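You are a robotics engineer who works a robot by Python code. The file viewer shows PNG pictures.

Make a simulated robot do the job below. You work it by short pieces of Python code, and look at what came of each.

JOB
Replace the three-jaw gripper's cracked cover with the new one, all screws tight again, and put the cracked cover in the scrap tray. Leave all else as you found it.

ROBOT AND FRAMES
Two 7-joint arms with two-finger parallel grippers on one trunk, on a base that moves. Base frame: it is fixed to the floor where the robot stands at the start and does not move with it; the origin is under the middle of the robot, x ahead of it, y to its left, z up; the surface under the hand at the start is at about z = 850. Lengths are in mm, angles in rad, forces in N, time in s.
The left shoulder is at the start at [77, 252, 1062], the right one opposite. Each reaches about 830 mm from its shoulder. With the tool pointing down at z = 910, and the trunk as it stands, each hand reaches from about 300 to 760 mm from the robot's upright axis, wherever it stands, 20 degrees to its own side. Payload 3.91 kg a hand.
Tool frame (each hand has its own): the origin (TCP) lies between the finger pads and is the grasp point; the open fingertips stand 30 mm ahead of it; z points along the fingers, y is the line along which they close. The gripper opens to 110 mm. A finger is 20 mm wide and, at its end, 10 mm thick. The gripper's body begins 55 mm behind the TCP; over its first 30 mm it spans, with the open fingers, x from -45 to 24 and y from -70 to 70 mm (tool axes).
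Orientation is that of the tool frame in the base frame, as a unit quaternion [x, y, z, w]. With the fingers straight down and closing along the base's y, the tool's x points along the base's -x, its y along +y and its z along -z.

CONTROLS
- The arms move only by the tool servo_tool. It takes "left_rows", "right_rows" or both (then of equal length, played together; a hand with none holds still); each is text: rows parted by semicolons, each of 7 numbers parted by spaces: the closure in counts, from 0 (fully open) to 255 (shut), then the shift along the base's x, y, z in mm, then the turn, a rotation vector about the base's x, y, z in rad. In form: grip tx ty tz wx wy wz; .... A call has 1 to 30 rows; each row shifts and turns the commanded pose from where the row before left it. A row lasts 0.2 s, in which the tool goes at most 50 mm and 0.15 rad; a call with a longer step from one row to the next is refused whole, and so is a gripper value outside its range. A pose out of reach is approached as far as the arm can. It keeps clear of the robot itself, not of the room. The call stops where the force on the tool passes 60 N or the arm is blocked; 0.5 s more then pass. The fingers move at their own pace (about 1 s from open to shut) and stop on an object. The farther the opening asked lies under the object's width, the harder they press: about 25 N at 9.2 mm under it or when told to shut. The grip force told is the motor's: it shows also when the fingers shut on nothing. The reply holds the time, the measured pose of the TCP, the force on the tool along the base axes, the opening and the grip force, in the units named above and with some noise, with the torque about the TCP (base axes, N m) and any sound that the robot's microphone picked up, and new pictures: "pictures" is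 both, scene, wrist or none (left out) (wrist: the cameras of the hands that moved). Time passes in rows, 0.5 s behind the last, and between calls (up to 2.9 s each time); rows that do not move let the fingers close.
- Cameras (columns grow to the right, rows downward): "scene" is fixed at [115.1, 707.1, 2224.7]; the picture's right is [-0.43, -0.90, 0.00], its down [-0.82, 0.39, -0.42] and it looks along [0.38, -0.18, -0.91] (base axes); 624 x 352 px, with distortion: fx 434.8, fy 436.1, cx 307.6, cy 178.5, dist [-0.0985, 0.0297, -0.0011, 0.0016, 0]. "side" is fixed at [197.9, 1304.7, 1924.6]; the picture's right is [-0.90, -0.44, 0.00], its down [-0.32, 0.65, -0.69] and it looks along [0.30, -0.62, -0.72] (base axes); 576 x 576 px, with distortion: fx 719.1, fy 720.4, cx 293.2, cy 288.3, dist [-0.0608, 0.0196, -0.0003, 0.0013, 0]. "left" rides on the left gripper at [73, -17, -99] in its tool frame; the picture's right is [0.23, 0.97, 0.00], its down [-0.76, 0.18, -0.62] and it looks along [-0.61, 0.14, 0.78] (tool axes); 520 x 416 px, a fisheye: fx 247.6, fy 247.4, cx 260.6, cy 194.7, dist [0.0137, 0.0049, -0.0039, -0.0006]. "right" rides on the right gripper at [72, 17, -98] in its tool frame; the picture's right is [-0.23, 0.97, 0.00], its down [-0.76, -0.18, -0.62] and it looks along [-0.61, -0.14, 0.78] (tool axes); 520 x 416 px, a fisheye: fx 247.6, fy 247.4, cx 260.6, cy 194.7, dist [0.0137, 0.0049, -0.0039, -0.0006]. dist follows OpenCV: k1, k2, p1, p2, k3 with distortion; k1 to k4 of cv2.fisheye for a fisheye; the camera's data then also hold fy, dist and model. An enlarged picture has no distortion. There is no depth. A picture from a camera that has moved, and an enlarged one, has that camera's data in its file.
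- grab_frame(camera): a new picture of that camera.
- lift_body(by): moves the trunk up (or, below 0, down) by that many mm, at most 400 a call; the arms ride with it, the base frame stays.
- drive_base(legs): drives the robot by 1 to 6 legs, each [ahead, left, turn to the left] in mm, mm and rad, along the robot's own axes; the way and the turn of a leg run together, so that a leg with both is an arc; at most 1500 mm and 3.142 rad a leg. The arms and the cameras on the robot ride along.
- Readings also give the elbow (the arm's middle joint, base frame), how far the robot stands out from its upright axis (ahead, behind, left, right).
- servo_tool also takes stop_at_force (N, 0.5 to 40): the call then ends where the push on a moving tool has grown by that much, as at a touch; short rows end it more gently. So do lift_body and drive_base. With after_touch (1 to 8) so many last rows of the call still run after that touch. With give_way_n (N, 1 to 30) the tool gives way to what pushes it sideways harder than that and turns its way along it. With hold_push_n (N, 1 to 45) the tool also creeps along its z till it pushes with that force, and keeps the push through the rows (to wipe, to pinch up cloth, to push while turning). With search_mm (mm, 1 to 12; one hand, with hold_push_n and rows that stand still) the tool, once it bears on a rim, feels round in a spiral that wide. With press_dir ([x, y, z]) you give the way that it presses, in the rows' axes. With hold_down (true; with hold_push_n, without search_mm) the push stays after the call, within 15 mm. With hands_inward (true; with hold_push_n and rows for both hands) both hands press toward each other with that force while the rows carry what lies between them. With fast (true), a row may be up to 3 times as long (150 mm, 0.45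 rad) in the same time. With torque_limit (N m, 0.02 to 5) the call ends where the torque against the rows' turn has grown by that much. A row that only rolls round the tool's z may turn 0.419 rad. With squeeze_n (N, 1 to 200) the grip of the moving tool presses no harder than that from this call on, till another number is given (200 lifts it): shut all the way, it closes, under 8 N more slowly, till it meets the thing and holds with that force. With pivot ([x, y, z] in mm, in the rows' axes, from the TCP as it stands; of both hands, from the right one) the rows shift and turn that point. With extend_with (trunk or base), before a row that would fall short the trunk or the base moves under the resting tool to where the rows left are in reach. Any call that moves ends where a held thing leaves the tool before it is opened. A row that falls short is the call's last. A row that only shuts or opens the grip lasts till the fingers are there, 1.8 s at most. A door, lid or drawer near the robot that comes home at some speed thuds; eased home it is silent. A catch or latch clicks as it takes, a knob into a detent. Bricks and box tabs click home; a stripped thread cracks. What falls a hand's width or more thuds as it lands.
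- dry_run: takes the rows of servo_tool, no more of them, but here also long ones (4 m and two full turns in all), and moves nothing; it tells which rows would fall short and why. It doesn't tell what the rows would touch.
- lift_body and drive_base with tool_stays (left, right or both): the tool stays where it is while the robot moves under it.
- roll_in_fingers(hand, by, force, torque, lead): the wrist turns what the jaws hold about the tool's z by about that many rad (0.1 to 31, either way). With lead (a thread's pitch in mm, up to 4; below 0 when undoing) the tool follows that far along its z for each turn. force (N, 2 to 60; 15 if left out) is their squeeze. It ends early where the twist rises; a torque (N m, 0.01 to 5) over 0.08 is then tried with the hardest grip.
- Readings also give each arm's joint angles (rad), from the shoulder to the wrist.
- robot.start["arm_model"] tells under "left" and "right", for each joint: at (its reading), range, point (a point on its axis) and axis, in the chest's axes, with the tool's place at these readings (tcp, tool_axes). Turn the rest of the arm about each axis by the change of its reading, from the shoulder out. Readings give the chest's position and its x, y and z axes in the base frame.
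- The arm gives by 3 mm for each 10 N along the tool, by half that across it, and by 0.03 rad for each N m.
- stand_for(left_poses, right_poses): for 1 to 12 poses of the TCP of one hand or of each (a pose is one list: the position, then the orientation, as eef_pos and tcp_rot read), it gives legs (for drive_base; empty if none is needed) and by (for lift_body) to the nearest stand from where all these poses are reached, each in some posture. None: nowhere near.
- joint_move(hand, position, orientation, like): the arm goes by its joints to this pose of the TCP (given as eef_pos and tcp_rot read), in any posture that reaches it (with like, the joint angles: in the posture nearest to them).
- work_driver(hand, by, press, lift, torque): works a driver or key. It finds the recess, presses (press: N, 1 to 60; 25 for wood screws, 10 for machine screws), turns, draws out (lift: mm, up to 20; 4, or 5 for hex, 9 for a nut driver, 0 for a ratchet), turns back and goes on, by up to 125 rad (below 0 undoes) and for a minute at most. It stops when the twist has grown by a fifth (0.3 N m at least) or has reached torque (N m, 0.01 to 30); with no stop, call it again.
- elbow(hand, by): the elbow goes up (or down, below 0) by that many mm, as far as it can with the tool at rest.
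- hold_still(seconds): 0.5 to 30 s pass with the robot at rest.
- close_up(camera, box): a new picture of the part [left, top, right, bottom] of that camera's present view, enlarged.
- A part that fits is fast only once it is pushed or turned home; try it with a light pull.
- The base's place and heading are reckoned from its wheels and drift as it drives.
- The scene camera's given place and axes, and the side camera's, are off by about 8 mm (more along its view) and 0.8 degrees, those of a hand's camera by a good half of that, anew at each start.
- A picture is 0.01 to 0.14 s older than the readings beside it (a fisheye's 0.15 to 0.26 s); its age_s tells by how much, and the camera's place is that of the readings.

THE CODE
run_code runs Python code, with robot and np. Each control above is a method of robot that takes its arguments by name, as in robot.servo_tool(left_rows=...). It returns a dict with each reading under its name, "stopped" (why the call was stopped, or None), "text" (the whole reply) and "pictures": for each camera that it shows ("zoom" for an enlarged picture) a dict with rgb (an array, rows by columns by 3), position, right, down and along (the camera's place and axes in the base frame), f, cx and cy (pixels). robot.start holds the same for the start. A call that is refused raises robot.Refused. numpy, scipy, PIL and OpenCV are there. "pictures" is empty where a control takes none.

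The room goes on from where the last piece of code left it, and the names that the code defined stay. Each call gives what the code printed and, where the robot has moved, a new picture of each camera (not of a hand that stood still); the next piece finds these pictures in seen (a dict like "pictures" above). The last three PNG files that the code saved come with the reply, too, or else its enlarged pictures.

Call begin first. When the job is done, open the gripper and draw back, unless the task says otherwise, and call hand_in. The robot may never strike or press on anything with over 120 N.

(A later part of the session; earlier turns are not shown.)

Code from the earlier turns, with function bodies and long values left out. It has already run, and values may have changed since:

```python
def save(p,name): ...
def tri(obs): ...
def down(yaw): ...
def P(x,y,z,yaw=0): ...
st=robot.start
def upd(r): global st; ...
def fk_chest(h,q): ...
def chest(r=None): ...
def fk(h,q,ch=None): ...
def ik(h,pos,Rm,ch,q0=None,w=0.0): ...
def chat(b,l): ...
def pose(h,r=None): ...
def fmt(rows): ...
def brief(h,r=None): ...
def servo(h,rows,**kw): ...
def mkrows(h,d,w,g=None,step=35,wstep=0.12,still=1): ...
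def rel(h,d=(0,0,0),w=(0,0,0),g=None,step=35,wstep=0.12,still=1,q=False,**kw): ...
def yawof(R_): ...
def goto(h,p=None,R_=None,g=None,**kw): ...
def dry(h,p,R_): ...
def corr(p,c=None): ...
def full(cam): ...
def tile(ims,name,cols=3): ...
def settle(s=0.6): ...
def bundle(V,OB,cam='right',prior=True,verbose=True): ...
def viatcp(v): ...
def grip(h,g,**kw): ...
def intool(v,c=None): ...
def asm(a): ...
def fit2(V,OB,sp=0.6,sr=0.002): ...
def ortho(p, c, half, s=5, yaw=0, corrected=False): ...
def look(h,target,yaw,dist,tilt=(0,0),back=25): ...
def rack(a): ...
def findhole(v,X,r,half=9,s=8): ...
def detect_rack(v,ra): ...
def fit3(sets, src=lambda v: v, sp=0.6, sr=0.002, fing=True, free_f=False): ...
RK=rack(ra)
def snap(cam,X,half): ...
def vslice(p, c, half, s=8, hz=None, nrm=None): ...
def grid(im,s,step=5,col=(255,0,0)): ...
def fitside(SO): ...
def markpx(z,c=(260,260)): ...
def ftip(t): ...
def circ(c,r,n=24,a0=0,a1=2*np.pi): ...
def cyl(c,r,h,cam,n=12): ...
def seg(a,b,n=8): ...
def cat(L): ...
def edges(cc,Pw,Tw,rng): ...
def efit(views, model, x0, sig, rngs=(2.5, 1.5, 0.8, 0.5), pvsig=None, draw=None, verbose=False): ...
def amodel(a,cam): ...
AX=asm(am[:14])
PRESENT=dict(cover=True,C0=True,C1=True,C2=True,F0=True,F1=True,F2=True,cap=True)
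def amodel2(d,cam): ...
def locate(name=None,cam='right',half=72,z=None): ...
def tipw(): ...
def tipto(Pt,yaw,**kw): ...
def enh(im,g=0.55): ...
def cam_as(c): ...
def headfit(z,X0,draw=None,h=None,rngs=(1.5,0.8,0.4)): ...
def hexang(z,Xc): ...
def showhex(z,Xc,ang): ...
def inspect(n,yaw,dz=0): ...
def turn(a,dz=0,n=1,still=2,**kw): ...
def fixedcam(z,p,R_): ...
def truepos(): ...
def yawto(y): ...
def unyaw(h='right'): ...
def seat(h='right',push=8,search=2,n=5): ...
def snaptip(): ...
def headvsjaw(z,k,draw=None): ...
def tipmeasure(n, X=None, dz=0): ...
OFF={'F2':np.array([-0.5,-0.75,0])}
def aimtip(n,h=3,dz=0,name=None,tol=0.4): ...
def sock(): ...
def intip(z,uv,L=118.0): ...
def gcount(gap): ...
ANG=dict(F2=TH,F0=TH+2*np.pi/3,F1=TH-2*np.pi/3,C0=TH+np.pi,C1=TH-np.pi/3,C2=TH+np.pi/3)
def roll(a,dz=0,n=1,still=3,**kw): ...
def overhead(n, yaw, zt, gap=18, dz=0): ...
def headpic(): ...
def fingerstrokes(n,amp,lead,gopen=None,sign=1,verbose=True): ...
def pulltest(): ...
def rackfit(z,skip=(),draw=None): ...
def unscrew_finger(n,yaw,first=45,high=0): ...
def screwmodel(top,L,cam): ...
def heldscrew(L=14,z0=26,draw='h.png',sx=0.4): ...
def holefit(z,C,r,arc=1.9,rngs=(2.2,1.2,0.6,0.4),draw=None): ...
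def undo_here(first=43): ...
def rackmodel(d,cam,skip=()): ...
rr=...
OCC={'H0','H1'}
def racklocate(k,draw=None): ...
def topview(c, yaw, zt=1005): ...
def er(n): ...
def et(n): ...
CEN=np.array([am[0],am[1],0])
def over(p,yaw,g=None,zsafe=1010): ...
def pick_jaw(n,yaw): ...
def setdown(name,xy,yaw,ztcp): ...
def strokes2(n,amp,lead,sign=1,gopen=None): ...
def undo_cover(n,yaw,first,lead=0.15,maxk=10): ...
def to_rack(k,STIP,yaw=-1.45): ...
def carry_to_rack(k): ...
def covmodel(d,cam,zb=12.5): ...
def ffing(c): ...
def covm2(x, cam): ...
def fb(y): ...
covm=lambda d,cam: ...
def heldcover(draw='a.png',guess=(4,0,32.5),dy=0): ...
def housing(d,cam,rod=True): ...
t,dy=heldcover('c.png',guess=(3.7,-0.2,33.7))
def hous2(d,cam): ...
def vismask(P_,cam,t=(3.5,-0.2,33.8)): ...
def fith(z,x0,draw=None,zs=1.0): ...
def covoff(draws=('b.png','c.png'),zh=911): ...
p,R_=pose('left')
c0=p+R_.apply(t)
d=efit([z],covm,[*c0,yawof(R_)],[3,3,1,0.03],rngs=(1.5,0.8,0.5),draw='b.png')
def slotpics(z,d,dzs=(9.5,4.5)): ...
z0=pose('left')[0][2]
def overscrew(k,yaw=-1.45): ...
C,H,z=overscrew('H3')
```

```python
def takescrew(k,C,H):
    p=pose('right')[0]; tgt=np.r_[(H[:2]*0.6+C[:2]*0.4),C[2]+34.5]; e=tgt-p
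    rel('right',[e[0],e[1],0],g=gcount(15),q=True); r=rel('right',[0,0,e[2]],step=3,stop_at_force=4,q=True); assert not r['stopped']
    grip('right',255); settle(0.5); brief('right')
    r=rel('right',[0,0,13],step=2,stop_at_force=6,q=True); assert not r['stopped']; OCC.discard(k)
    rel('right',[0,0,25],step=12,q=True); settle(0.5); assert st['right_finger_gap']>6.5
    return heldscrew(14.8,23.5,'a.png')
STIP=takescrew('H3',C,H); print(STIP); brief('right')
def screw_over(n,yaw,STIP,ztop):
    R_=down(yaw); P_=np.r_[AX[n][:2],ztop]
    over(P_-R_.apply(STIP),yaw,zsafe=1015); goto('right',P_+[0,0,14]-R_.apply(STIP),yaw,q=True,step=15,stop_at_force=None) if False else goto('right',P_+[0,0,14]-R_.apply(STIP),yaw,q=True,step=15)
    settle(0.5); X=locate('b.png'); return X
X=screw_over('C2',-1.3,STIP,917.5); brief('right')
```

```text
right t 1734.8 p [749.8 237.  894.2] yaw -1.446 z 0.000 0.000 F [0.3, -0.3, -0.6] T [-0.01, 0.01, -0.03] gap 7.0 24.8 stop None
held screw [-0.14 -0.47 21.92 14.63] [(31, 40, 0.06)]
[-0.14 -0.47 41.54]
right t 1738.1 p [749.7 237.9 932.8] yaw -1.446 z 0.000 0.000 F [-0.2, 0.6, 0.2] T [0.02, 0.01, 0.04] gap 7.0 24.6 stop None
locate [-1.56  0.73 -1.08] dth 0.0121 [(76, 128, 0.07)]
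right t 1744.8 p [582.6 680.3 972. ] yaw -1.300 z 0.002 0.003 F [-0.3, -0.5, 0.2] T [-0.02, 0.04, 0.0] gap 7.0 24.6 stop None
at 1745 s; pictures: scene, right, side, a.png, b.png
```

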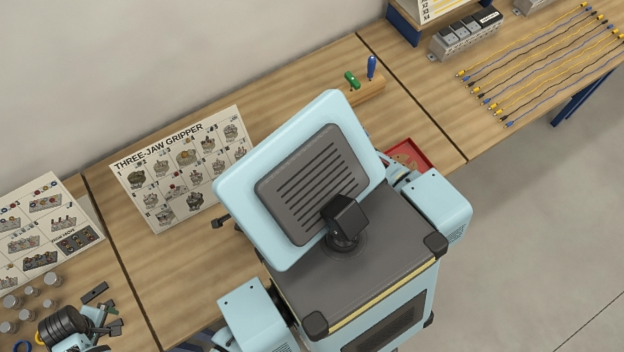

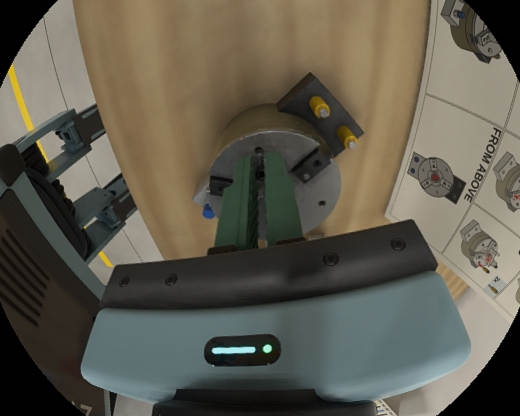

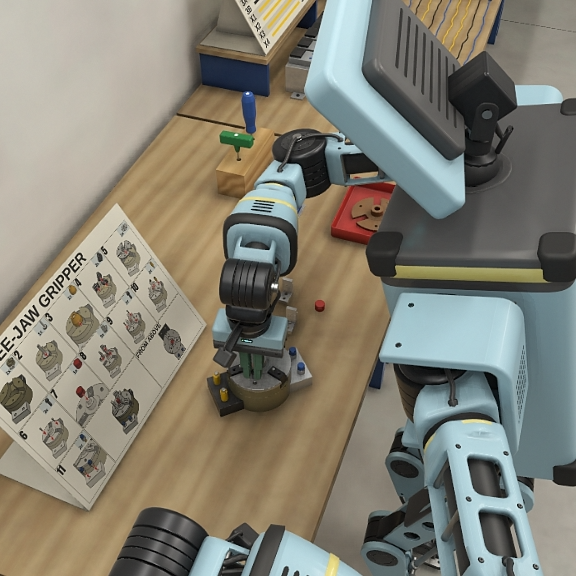

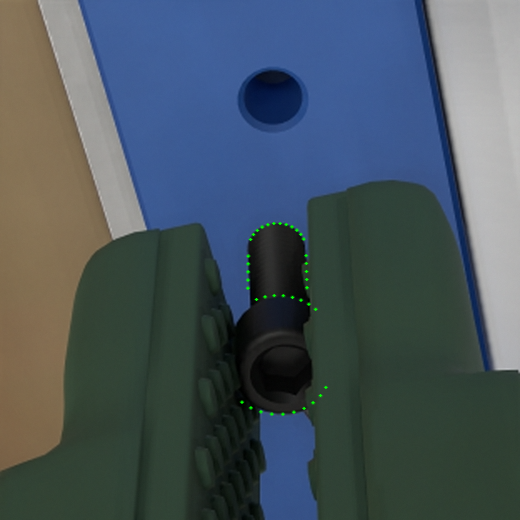

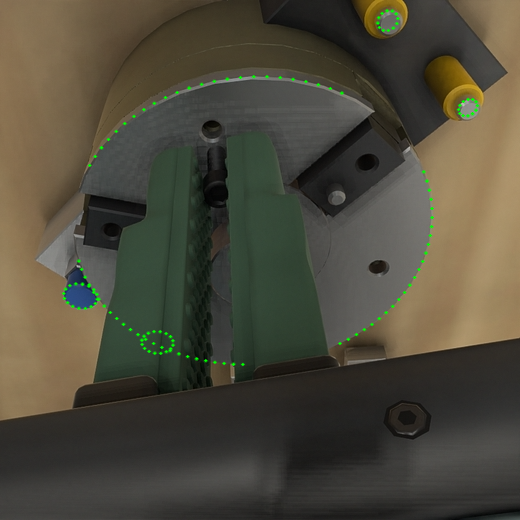

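```python
def covloc(draw=None,z=None):
    z=z or snap('right',[*CEN[:2],920],66)
    d=efit([z],covm,[*CEN[:2],917,ANG['F2']],[3,3,1.2,0.01],rngs=(3,2,1,0.5),draw=draw); print('cov',d,'%.4f'%d[3],efit.info); covloc.z=z
    Y={}
    for n in ANG:
        b=ANG[n]-ANG['F2']+d[3]; Y[n]=d[:3]+(43 if n[0]=='C' else 45)*np.array([np.cos(b),np.sin(b),0])
    Y['c']=d[:3]; Y['th']=d[3]; return Y
def tipnow(STIP): p,R_=pose('right'); return p+R_.apply(STIP)
Y=covloc('b.png'); e=Y['C2']-tipnow(STIP); print('e',e)
rel('right',[e[0],e[1],e[2]+6],q=True,step=4,stop_at_force=4,still=2); settle(0.5)
Y=covloc('b.png'); z=snap('right',Y['C2']+[0,0,5],14); Hc=holefit(z,Y['C2'],3.3,arc=2.2,rngs=(1.5,0.8,0.4),draw='a.png'); print('hole',Hc-Y['C2'],efit.info,'e',Hc-tipnow(STIP))
save(snap('side',Y['C2']+[0,0,8],25),'c.png')
```

```text
cov [595.16 638.78 915.9    0.86] 0.8607 [(81, 178, 0.07)]
e [ -1.35  -0.81 -14.56]
cov [596.95 639.65 917.09   0.86] 0.8611 [(71, 178, 0.08)]
hole [-0.26 -0.43  0.  ] [(20, 24, 0.1)] e [-0.13 -1.58 -5.86]
at 1747 s; pictures: scene, right, side, b.png, a.png, c.png
```

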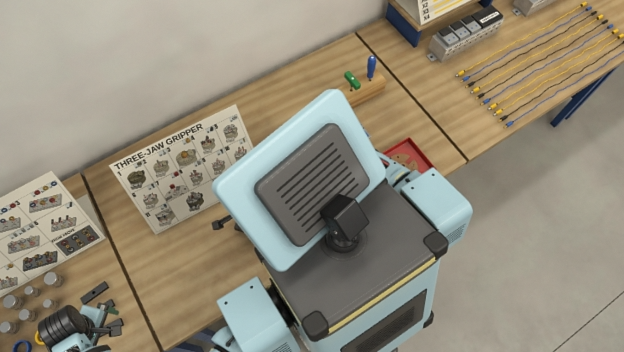

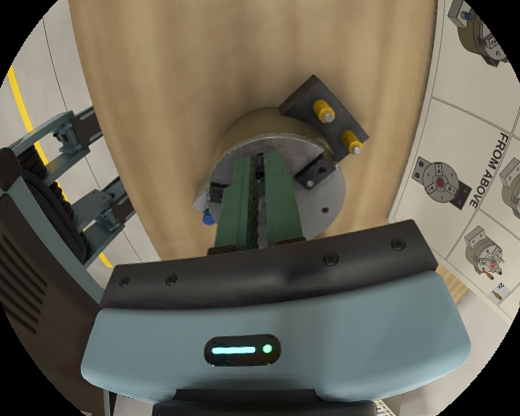

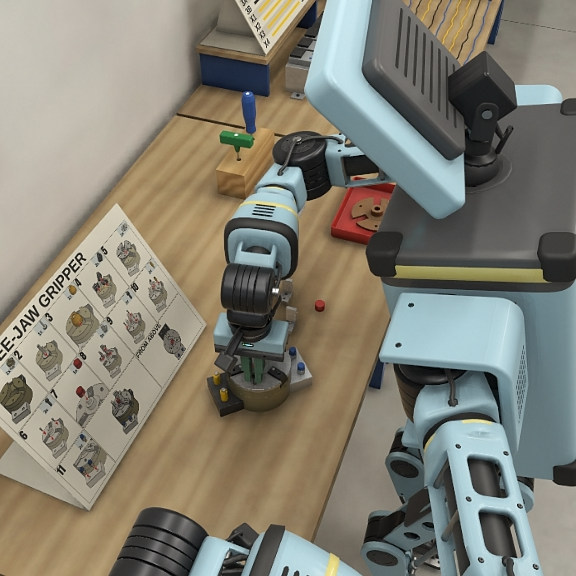

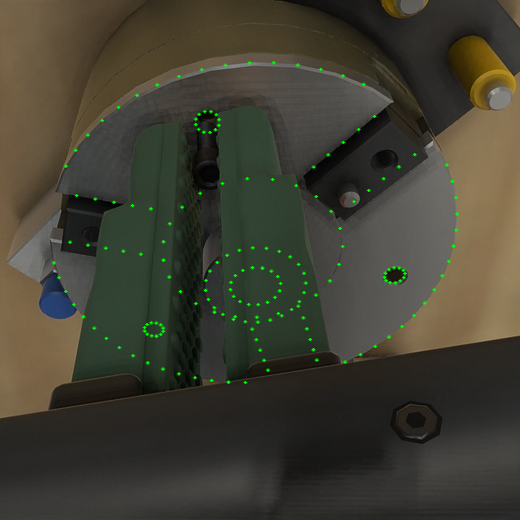

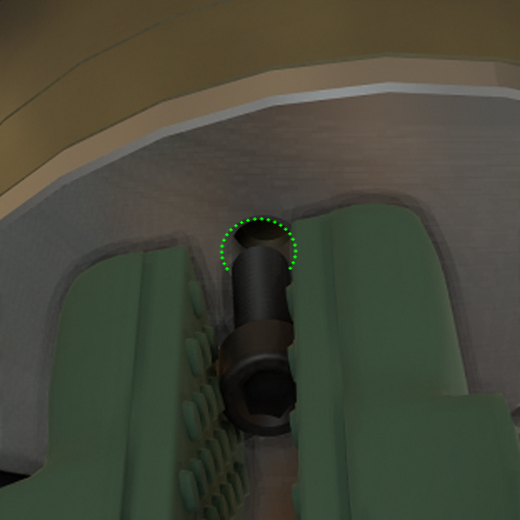

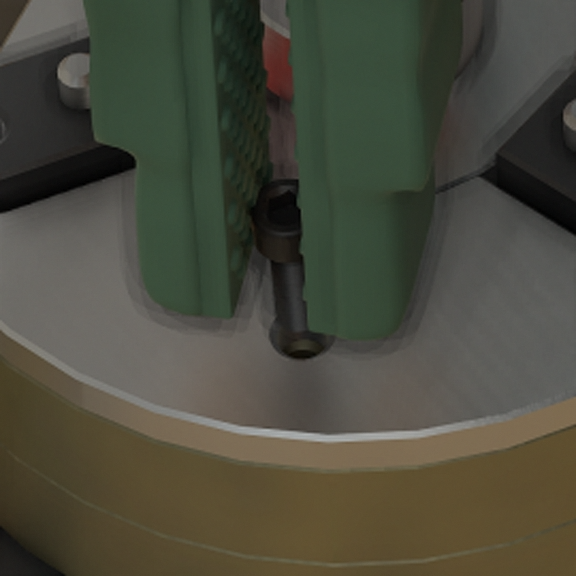

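```python
rel('right',[-0.1,-0.9,0],q=True,still=2); z0=pose('right')[0][2]
r=rel('right',[0,0,-19],step=0.8,stop_at_force=2.5,still=0,q=True); settle(0.6); brief('right'); print('went',z0-pose('right')[0][2],'tip',tipnow(STIP))
z=snap('right',Y['C2']+[0,0,5],14); tile([enh(z['rgb'],0.7),enh(snap('side',Y['C2']+[0,0,8],25)['rgb'],0.8)],'a.png')
```

```text
right t 1751.9 p [581.6 679.8 948.6] yaw -1.300 z 0.002 0.003 F [-0.2, -0.1, 0.2] T [0.02, -0.03, -0.03] gap 7.0 25.3 stop stopped in row 21 (right hand): the force on the tool changed by as much as was asked; the commanded pose now lies on the row's line, as far along as the tool got
   > right joints allow a turn about the tool's z of: [3.142, -2.967]
   > stopped in row 21 (right hand): the force on the tool changed by as much as was asked; the commanded pose now lies on the row's line, as far along as the tool got
right t 1752.5 p [581.6 679.8 948.6] yaw -1.300 z 0.002 0.003 F [0.3, 0.2, 0.2] T [0.0, -0.04, 0.01] gap 7.0 25.1 stop None
went 15.600000000000023 tip [581.28 679.67 907.05]
at 1753 s; pictures: scene, right, side, a.png
```

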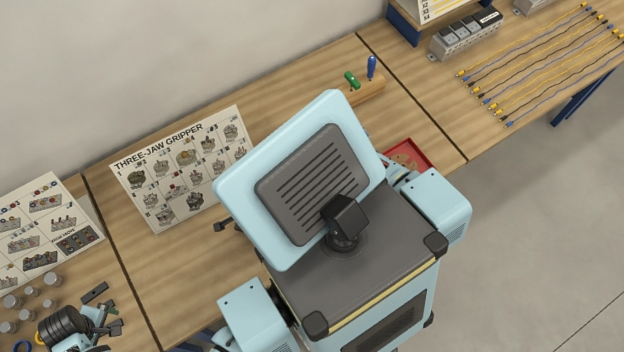

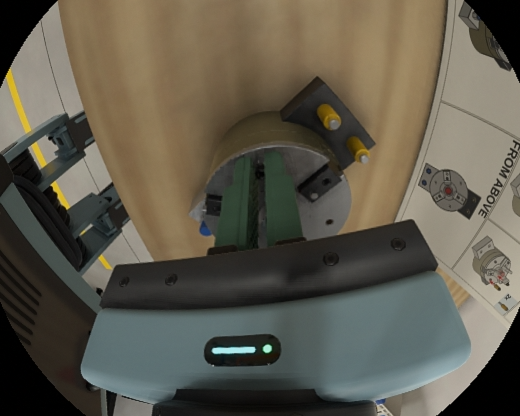

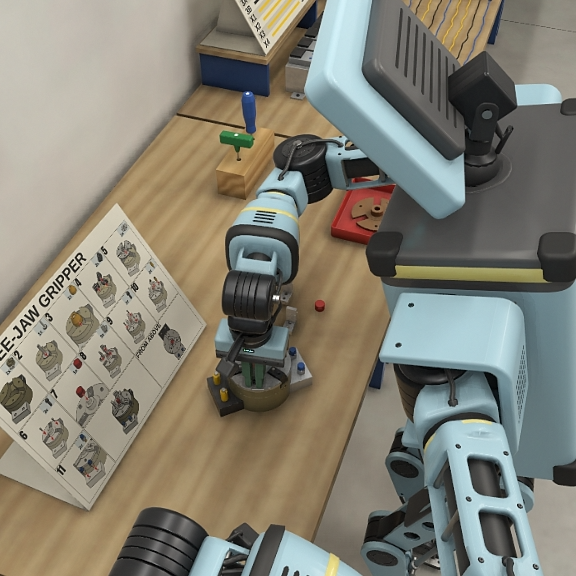

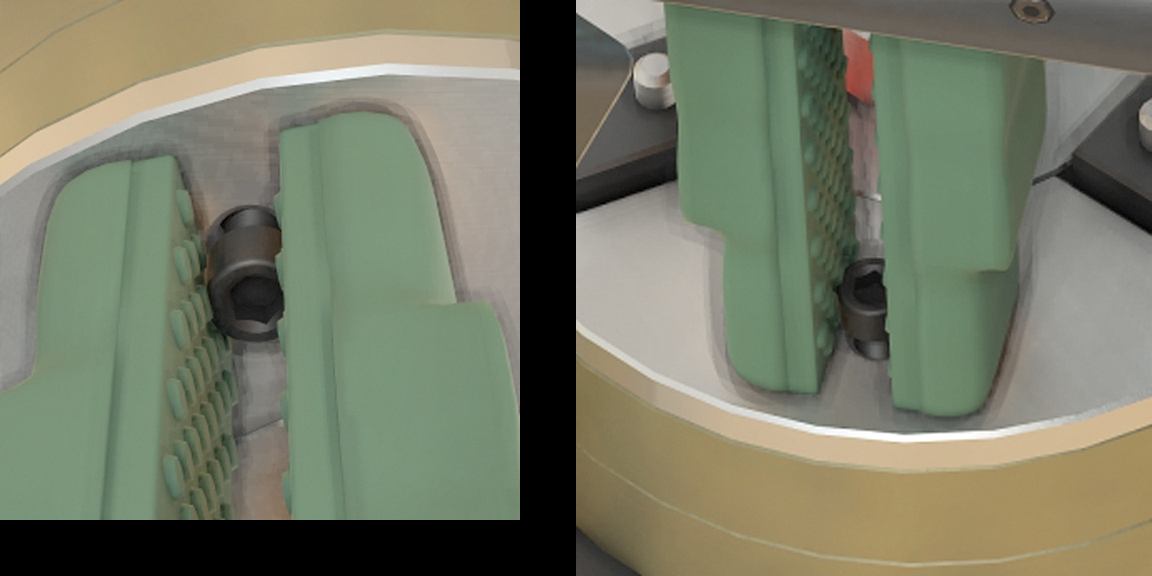

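```python
def headh(n):
    # head top height above the cover from the side camera: picture only
    return enh(snap('side',np.r_[AX[n][:2],921],16)['rgb'],0.8)
def startscrew(amp=1.0,push=0.5):
    k=int(np.ceil(amp/0.25)); go=gcount(14)
    r=servo('right',[[255,0,0,-push,0,0,0]]+[[255,0,0,0,0,0,-amp/k]]*k+[[255,0,0,0,0,0,0]]*2); brief('right')
    k=int(np.ceil(2*amp/0.4)); r=servo('right',[[go,0,0,0,0,0,0]]*2+[[go,0,0,push,0,0,0]]+[[go,0,0,0,0,0,2*amp/k]]*k+[[go,0,0,0,0,0,0]]); brief('right')
startscrew(); im0=headpic(); s0=headh('C2')
ok=strokes2(6,1.0,0,-1); im1=headpic(); s1=headh('C2'); tile([im0,im1,s0,s1],'a.png',2)
```

```text
right t 1754.0 p [581.9 679.9 948.5] yaw -2.299 z -0.002 -0.001 F [0.1, -0.5, -0.3] T [0.02, 0.0, -0.01] gap 7.0 25.1 stop None
   > right joints allow a turn about the tool's z of: [2.094, -4.014]
right t 1756.3 p [581.1 679.6 948.6] yaw -0.293 z 0.006 0.001 F [-0.2, 0.1, 0.3] T [0.03, -0.01, 0.0] gap 13.8 0.1 stop None
   > right joints allow a turn about the tool's z of: [4.189, -1.92]
['-0,0,0/0.02/7.1', '-1,1,-1/0.03/7.1', '-0,-0,-1/-0.02/7.1', '-1,1,-1/0.02/7.1', '0,0,0/0.00/7.2', '0,-1,2/0.05/7.2']
at 1782 s; pictures: scene, right, side, a.png
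```

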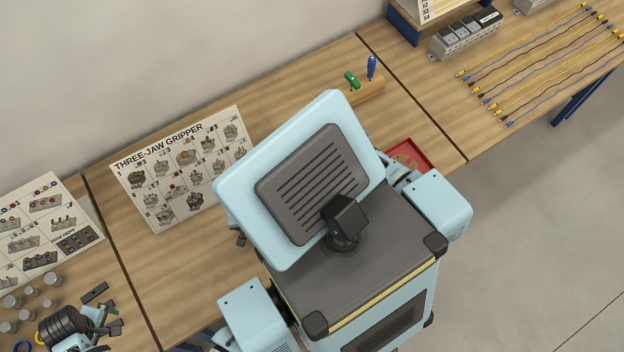

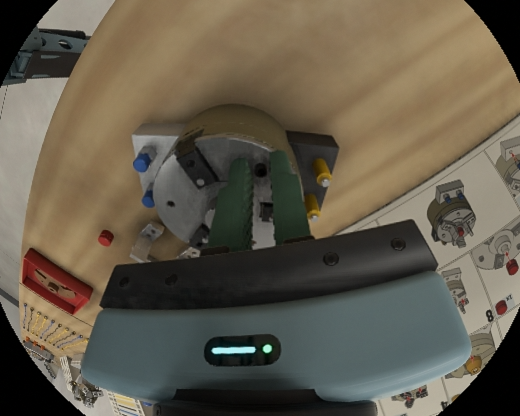

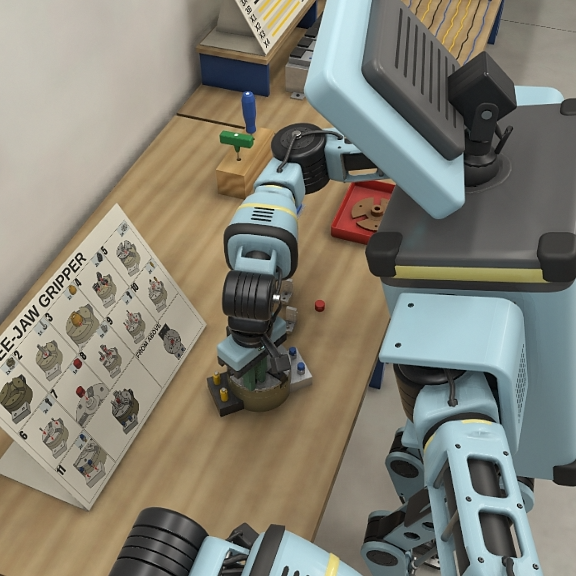

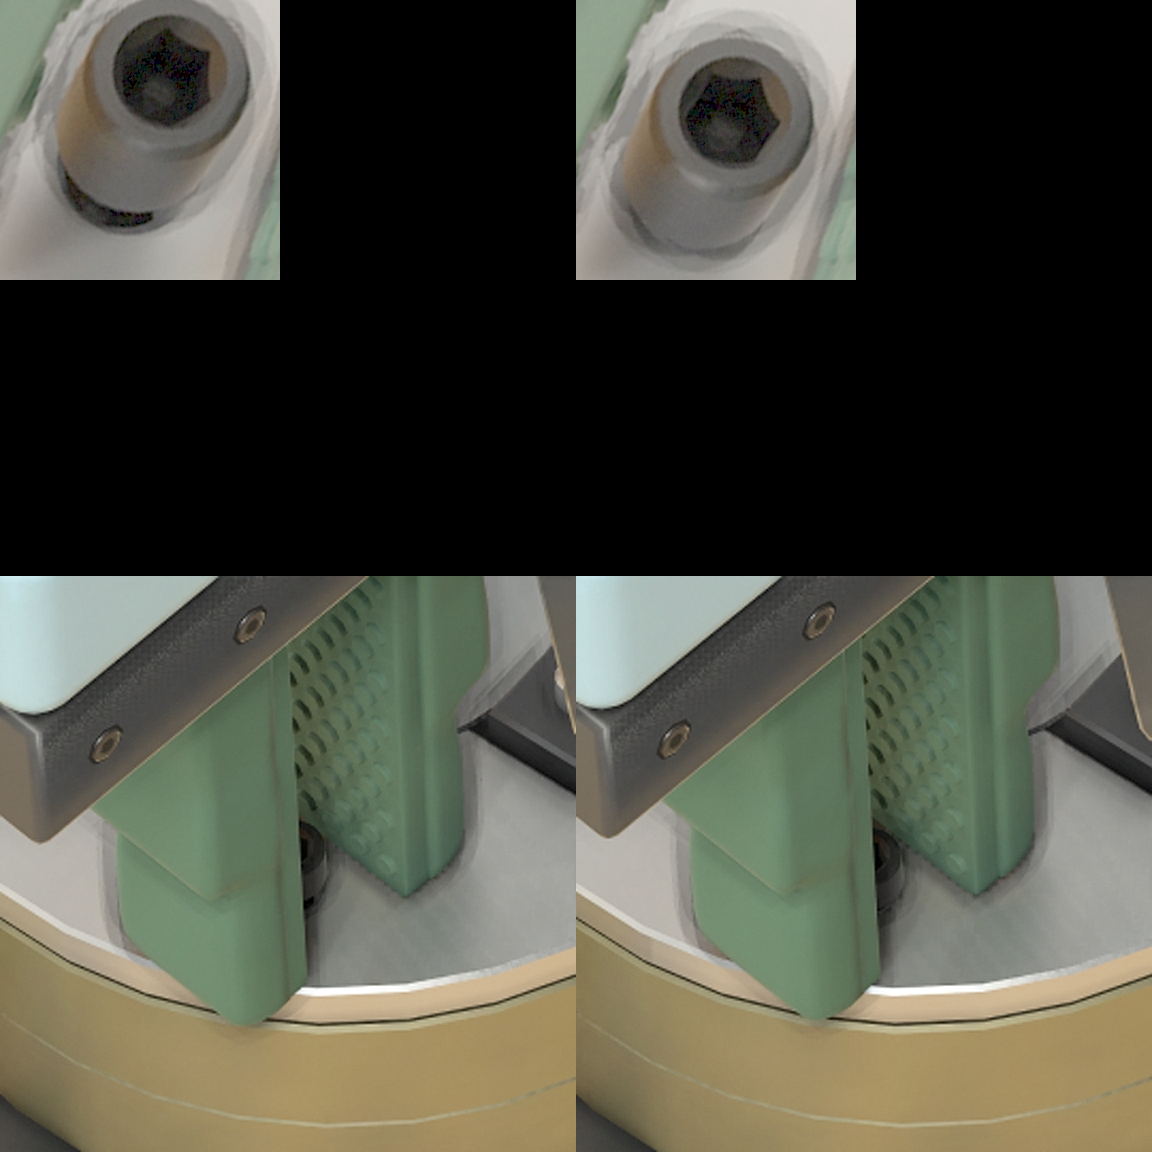

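```python
def hexnow(zt=26.0):
    p,R_=pose('right'); c=p+R_.apply([0,0,zt]); z=snap('right',c,12); best=None
    for dx in (-1.5,0,1.5):
        H=headfit(z,c+R_.apply([dx,0,0]),rngs=(1.2,0.7,0.4))
        if best is None or efit.info[0][0]>best[0]: best=(efit.info[0][0],H)
    H=best[1]; a,s=hexang(z,H); hexnow.im=showhex(z,H,a); hexnow.t=R_.inv().apply(H-p)
    return np.degrees(a),s
ok=strokes2(8,1.0,0,-1); a,s=hexnow(); print('hex %.1f %.3f'%(a,s),hexnow.t); ims=[hexnow.im]
for i in range(5):
    ok=strokes2(1,1.0,0,-1) if False else None
    # one stroke of 1.57 rad = 90 deg: the hex turns by 30 deg if it follows
    servo('right',[[255,0,0,0,0,0,0]]*2+[[255,0,0,0,0,0,-1.571/4]]*4+[[255,0,0,0,0,0,0]]*2); T=st['right_ft_torque'][2]; F=st['right_wrist_force']
    go=gcount(14); servo('right',[[go,0,0,0,0,0,0]]*2+[[go,0,0,0,0,0,1.571/4]]*4+[[go,0,0,0,0,0,0]]*2)
    a,s=hexnow(); print('hex %.1f %.3f'%(a,s),hexnow.t,'T',T,F); ims.append(hexnow.im)
tile(ims,'a.png')
```

```text
['-1,-0,-1/-0.02/7.3', '-0,-1,-0/0.05/7.2', '1,2,0/0.04/7.0', '-0,0,0/0.00/6.9', '-0,0,0/-0.01/6.8', '-0,0,1/0.02/6.9', '2,3,1/0.01/7.0', '-0,-0,0/0.03/7.1']
hex 8.0 0.252 [ 0.46 -0.49 26.  ]
hex -28.5 0.274 [ 0.28 -0.02 26.  ] T 0.01 [-0.7, -0.2, 0.5]
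hex 21.5 0.303 [ 0.4 -0.4 26. ] T -0.02 [0.2, -0.2, 1.0]
hex 2.1 0.305 [-0.48  0.29 26.  ] T -0.04 [-0.4, -0.2, 0.9]
hex -1.2 0.298 [ 0.22 -0.36 26.  ] T -0.01 [0.2, 0.2, 0.0]
hex -1.4 0.279 [-0.15 -0.09 26.  ] T -0.02 [-0.4, -1.3, 0.7]
at 1837 s; pictures: scene, side, a.png
```

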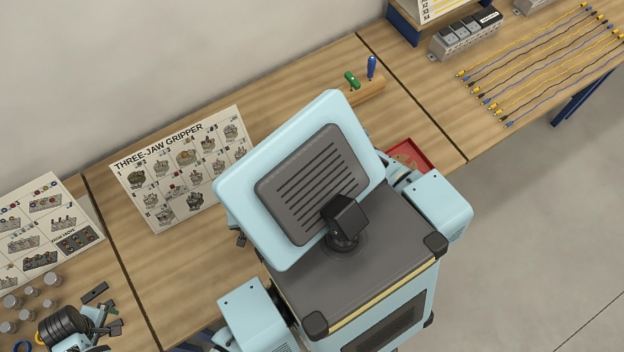

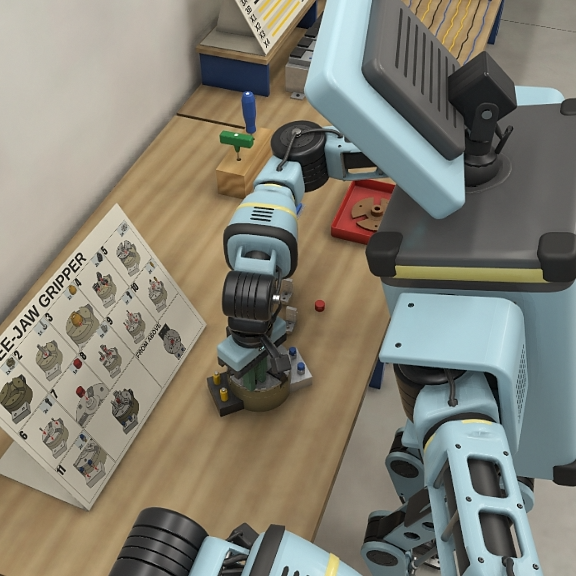

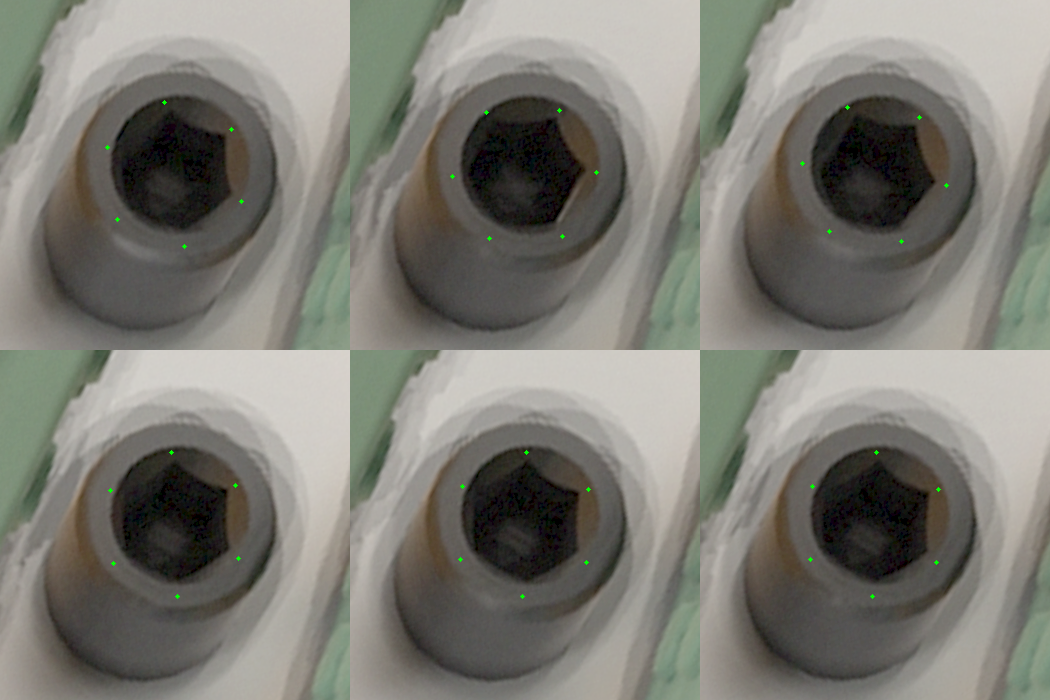

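```python
HEXF={'C2':-1.4}
def leave(): rel('right',[0,0,12],step=4,stop_at_force=4,q=True); rel('right',[0,0,1015-pose('right')[0][2]],q=True)
def aimscrew(n,STIP,rh=3.3,h=5):
    Y=covloc('b.png'); T=Y[n]+([0,0,0] if n[0]=='C' else [0,0,15]); e=T-tipnow(STIP)
    rel('right',[e[0],e[1],e[2]+h+2],q=True,step=4,stop_at_force=4,still=2); settle(0.5)
    Y=covloc('b.png'); T=Y[n]+([0,0,0] if n[0]=='C' else [0,0,15]); z=snap('right',T+[0,0,5],14); Hc=holefit(z,T,rh,arc=2.2,rngs=(1.5,0.8,0.4),draw='c.png'); e=Hc-tipnow(STIP); print('hole',Hc-T,efit.info,'e',e); return e
leave(); PRESENT['C2']=True
C,H,z=overscrew('H4'); assert np.linalg.norm((H-C)[:2])<1.8
STIP=takescrew('H4',C,H); print(STIP)
X=screw_over('C0',-0.6,STIP,917.0); e=aimscrew('C0',STIP); brief('right')
```

```text
rack [-0.16 -0.96  0.86 -0.  ] [(59, 100, 0.06)]
head-hole [ 0.57  2.49 11.1 ] [(18, 32, 0.11)] tcp [-1.07 -0.45 48.18]
Traceback (most recent call last):
  File "code126", line 8, in <module>
    C,H,z=overscrew('H4'); assert np.linalg.norm((H-C)[:2])<1.8
                                  ^^^^^^^^^^^^^^^^^^^^^^^^^^^^^
AssertionError
at 1846 s; pictures: scene, right, side, a.png
```

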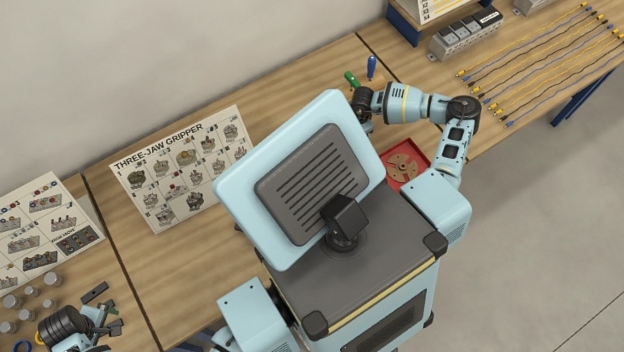

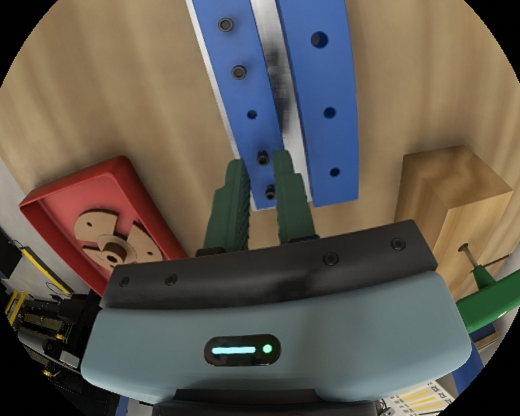

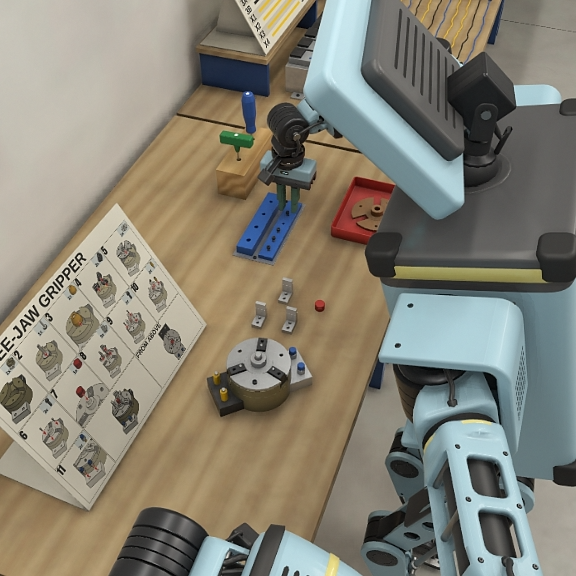

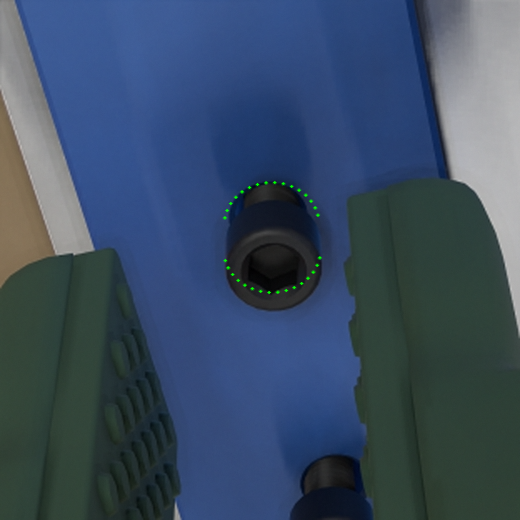

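```python
def headfit2(z,X0,dirv,draw=None):
    best=None
    for s in (-1.2,0,1.2):
        H=headfit(z,X0+s*np.array(dirv),rngs=(1.3,0.7,0.4))
        if best is None or efit.info[0][0]>best[0]: best=(efit.info[0][0],H)
    return headfit(z,best[1],rngs=(0.4,),draw=draw)
def overscrew(k,yaw=-1.45):
    over(RK[k],yaw,g=gcount(17),zsafe=1000)
    goto('right',[RK[k][0],RK[k][1],930],yaw,q=True); goto('right',[RK[k][0],RK[k][1],908],yaw,q=True,stop_at_force=4); settle(0.5)
    C=racklocate(k); z=snap('right',C+[0,0,7],14); H=headfit2(z,C+[0,0,11.1],[0,1,0],draw='a.png'); print('head-hole',H-C,efit.info,'tcp',pose('right')[0]-C); return C,H,z
H=headfit2(z,C+[0,0,11.1],[0,1,0]); print(H-C,efit.info); assert np.linalg.norm((H-C)[:2])<1.8
STIP=takescrew('H4',C,H); print(STIP)
X=screw_over('C0',-0.6,STIP,917.0); e=aimscrew('C0',STIP); brief('right')
```

```text
[ 0.49  0.78 11.1 ] [(31, 32, 0.05)]
right t 1849.7 p [752.4 206.5 894.7] yaw -1.455 z 0.003 0.003 F [-0.5, 0.3, 0.5] T [-0.01, 0.0, 0.01] gap 7.2 25.2 stop None
held screw [-0.19 -0.23 23.17 15.01] [(32, 40, 0.02)]
[-0.19 -0.23 43.18]
locate [-0.83 -0.55 -0.38] dth 0.0016 [(86, 144, 0.13)]
cov [595.95 637.64 916.66   0.86] 0.8554 [(114, 178, 0.1)]
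cov [597.08 638.64 917.05   0.85] 0.8532 [(102, 178, 0.11)]
hole [ 0.48 -0.68  0.  ] [(17, 24, 0.09)] e [ 0.65 -1.7  -7.08]
right t 1861.0 p [568.5 607.5 967.3] yaw -0.597 z 0.002 0.001 F [0.1, 0.4, -0.4] T [0.0, 0.02, 0.06] gap 7.0 25.3 stop None
at 1861 s; pictures: scene, right, side, a.png, b.png, c.png
```

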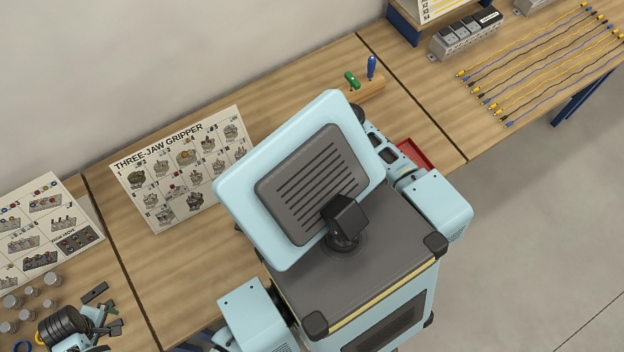

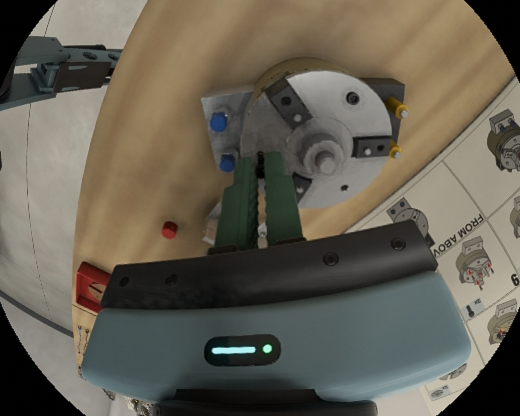

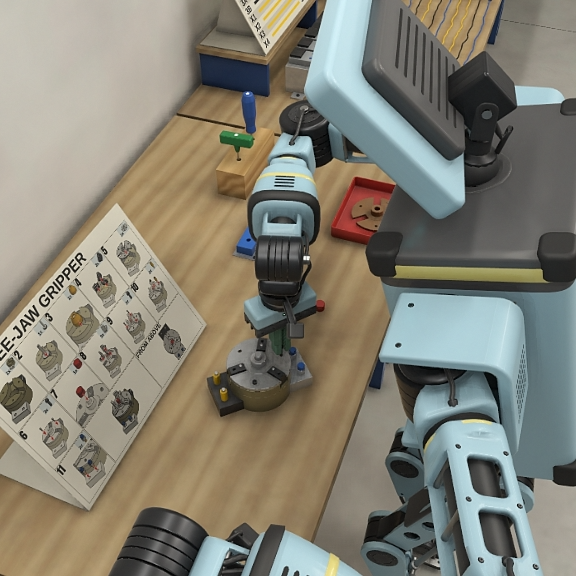

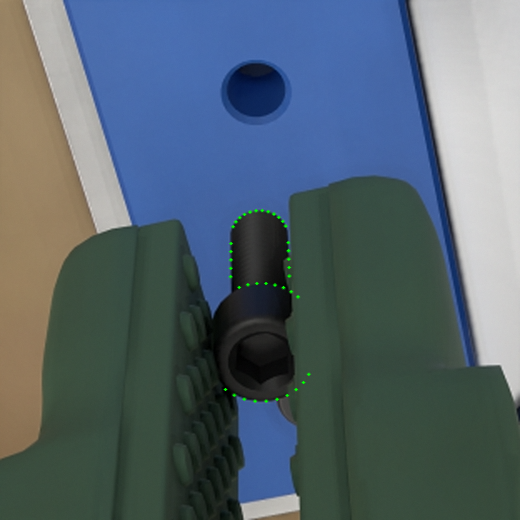

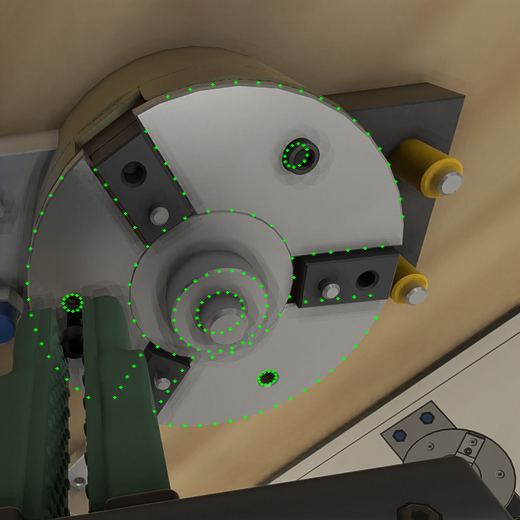

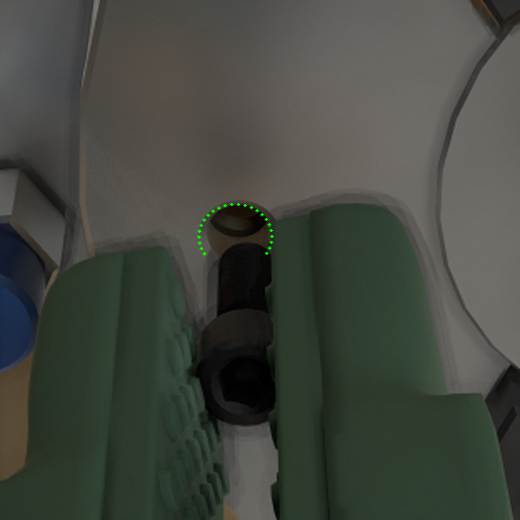

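```python
def insert(n,e,STIP,ztop):
    rel('right',[e[0],e[1],0],q=True,still=2); z0=pose('right')[0][2]
    r=rel('right',[0,0,e[2]-13],step=0.8,stop_at_force=2.5,still=0,q=True); settle(0.6); tz=tipnow(STIP)[2]; print('went',z0-pose('right')[0][2],'depth',ztop-tz,'F',st['right_wrist_force'],'z',pose('right')[0][2])
    insert.im=enh(snap('right',np.r_[AX[n][:2],ztop+5],14)['rgb'],0.7); return ztop-tz
def finish(nmax=8,ang=1.571,zt=26.0,go=None):
    go=go or gcount(14); a0,s=hexnow(zt); ims=[hexnow.im]; L=[a0]; still=0; k=int(np.ceil(ang/0.4))
    for i in range(nmax):
        servo('right',[[255,0,0,0,0,0,0]]*2+[[255,0,0,0,0,0,-ang/k]]*k+[[255,0,0,0,0,0,0]]*2); F=st['right_wrist_force']; gap=st['right_finger_gap']
        servo('right',[[go,0,0,0,0,0,0]]*2+[[go,0,0,0,0,0,ang/k]]*k+[[go,0,0,0,0,0,0]]*2)
        a,s=hexnow(zt); ims.append(hexnow.im); da=(a-L[-1]+50)%60-50; L.append(a); print('hex %.1f d %.1f gap %.1f'%(a,da,gap),hexnow.t[:2],F)
        still=still+1 if abs(da)<4 else 0
        if still>=2 or np.linalg.norm(F)>12: break
    finish.ims=ims[-3:]; return L[-1],still>=2
dep=insert('C0',[0.4,-1.35,-7.1],STIP,917.0)
if dep>8.5:
    startscrew(); im0=headpic(); ok=strokes2(14,1.0,0,-1); im1=headpic()
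    if ok: HEXF['C0'],done=finish(); print(done); tile([insert.im,im0,im1]+finish.ims,'a.png')
else: save(insert.im,'a.png')
```

```text
right t 1866.0 p [566.7 606.1 953.6] yaw -0.597 z 0.002 0.001 F [0.6, 0.3, 0.2] T [0.02, 0.05, 0.02] gap 7.0 24.7 stop stopped in row 19 (right hand): the force on the tool changed by as much as was asked; the commanded pose now lies on the row's line, as far along as the tool got
   > right joints allow a turn about the tool's z of: [3.665, -2.443]
   > stopped in row 19 (right hand): the force on the tool changed by as much as was asked; the commanded pose now lies on the row's line, as far along as the tool got
went 13.399999999999977 depth 6.475163871259269 F [-0.4, 1.1, 0.4] z 953.7
at 1867 s; pictures: scene, right, side, a.png
```

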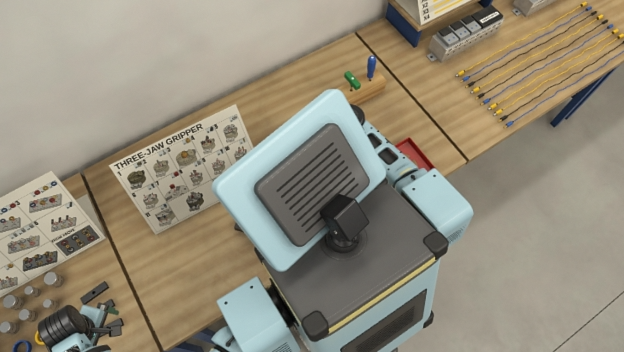

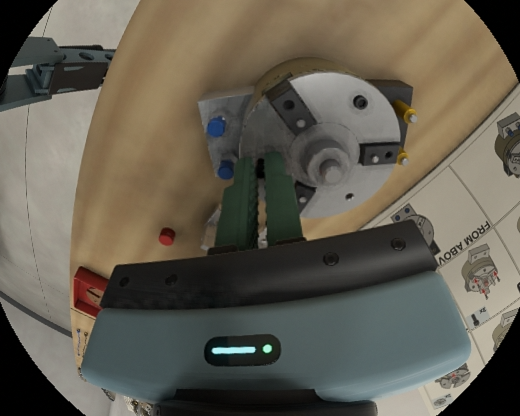

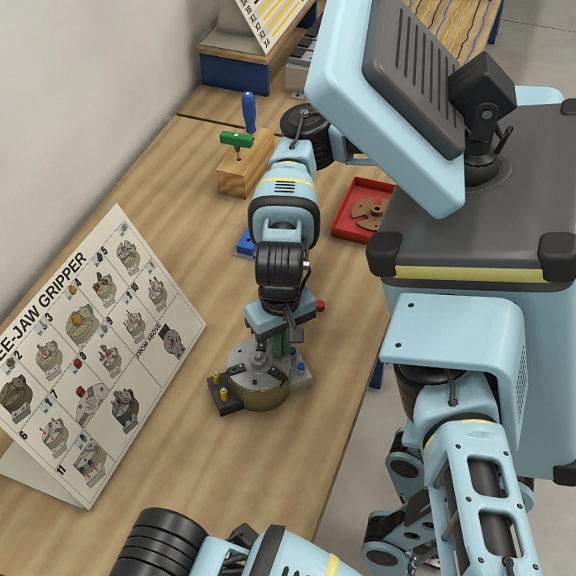

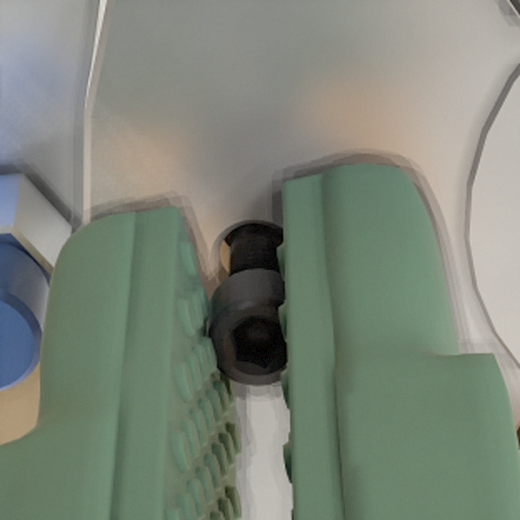

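```python
for i in range(6):
    r=rel('right',[0,0,-0.8],still=3,q=True); print(pose('right')[0],st['right_wrist_force'],st['right_ft_torque'],'depth %.1f'%(917-tipnow(STIP)[2]))
    if st['right_wrist_force'][2]>3: break
save(enh(snap('right',np.r_[AX['C0'][:2],922],14)['rgb'],0.7),'a.png')
```

```text
[569.1 604.2 953.8] [-1.4, 1.9, 2.6] [0.04, 0.04, -0.01] depth 6.4
[569.1 604.2 953.8] [-0.8, 1.2, 2.6] [0.06, 0.03, 0.03] depth 6.4
[568.1 606.3 951.3] [-1.2, 0.3, 0.5] [0.04, 0.11, -0.02] depth 8.9
[568.3 606.3 951.2] [-2.5, 2.0, 0.2] [0.07, 0.12, 0.05] depth 9.0
[568.5 606.9 949.3] [0.5, 0.7, 0.1] [0.05, 0.01, -0.01] depth 10.9
[568.4 606.6 948.1] [0.8, 1.3, -1.9] [0.05, 0.04, -0.03] depth 12.1
at 1872 s; pictures: scene, right, side, a.png
```

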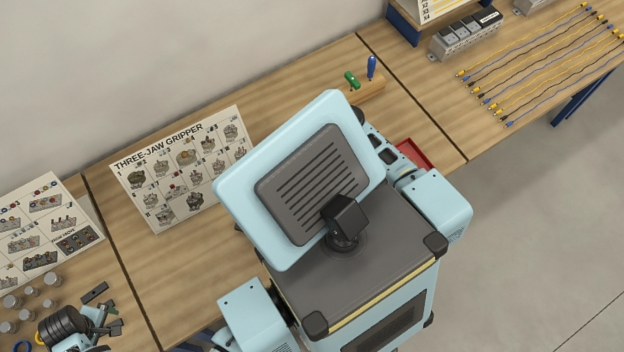

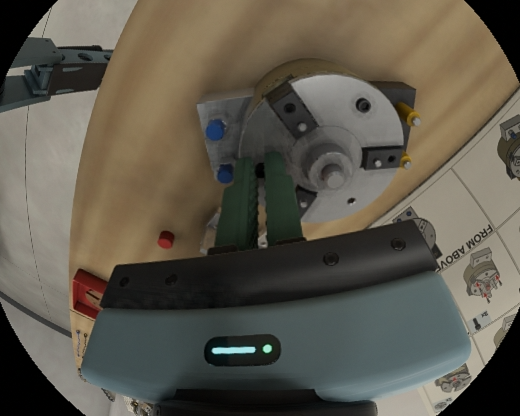

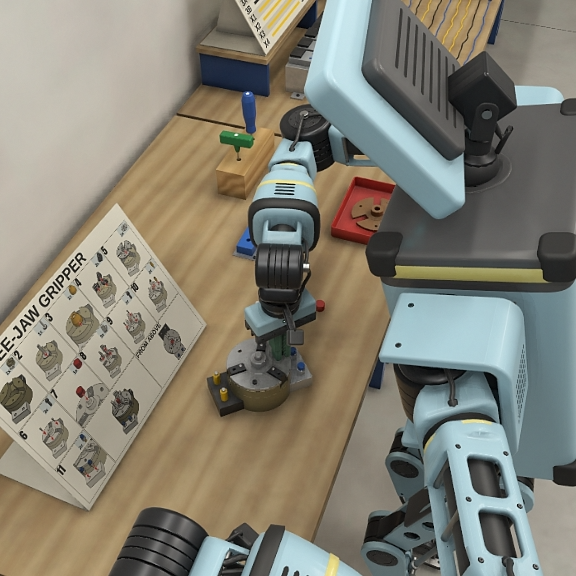

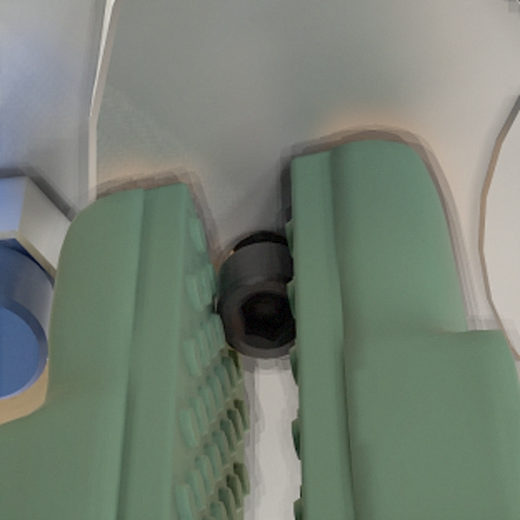

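```python
startscrew(push=0); rel('right',[0,0,0.4],q=True); a,s=hexnow(22.8); im0=hexnow.im; print(hexnow.t)
ok=strokes2(14,1.0,0,-1); im1=headpic()
if ok: HEXF['C0'],done=finish(); print(done); tile([insert.im,im0,im1]+finish.ims,'a.png')
```

```text
right t 1873.4 p [568.5 606.3 948. ] yaw -1.599 z -0.004 0.007 F [-2.5, 1.3, -1.4] T [0.02, 0.06, 0.01] gap 7.0 25.6 stop None
   > right joints allow a turn about the tool's z of: [2.793, -3.316]
right t 1875.7 p [569.  606.5 949. ] yaw 0.407 z -0.002 -0.000 F [0.0, -0.3, 0.0] T [-0.01, 0.02, 0.01] gap 14.0 0.0 stop None
   > right joints allow a turn about the tool's z of: [4.712, -1.396]
[ 0.69  0.94 22.8 ]
['-3,2,-0/0.01/7.1', '-4,0,1/0.05/7.1', '-2,4,-0/-0.03/7.1', '-2,3,0/-0.01/7.2', '-2,1,-0/0.01/6.9', '-3,2,1/0.01/7.6', '-1,1,-0/0.04/7.3', '-0,1,-0/0.03/7.1', '-2,2,0/0.02/7.1', '-2,1,-1/0.00/6.9', '-4,1,-3/0.01/7.0', '-0,-1,-0/0.00/6.7', '-0,-0,0/-0.01/6.6', '0,-0,0/0.02/6.8']
hex -2.2 d -41.2 gap 6.4 [1.43 0.67] [-0.6, -1.3, 0.5]
hex -0.4 d 1.8 gap 6.6 [1.63 0.51] [0.2, -0.1, 0.1]
hex 17.2 d -42.4 gap 7.1 [1.01 0.31] [-0.7, -0.3, -0.2]
hex 3.8 d -13.4 gap 6.5 [1.02 0.4 ] [0.4, -0.7, 0.5]
hex 3.4 d -0.4 gap 6.2 [1.91 0.77] [0.0, 0.4, -0.5]
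hex 4.3 d 0.9 gap 6.5 [1.73 1.1 ] [0.4, -0.4, -1.4]
True
at 1960 s; pictures: scene, right, side, a.png
```

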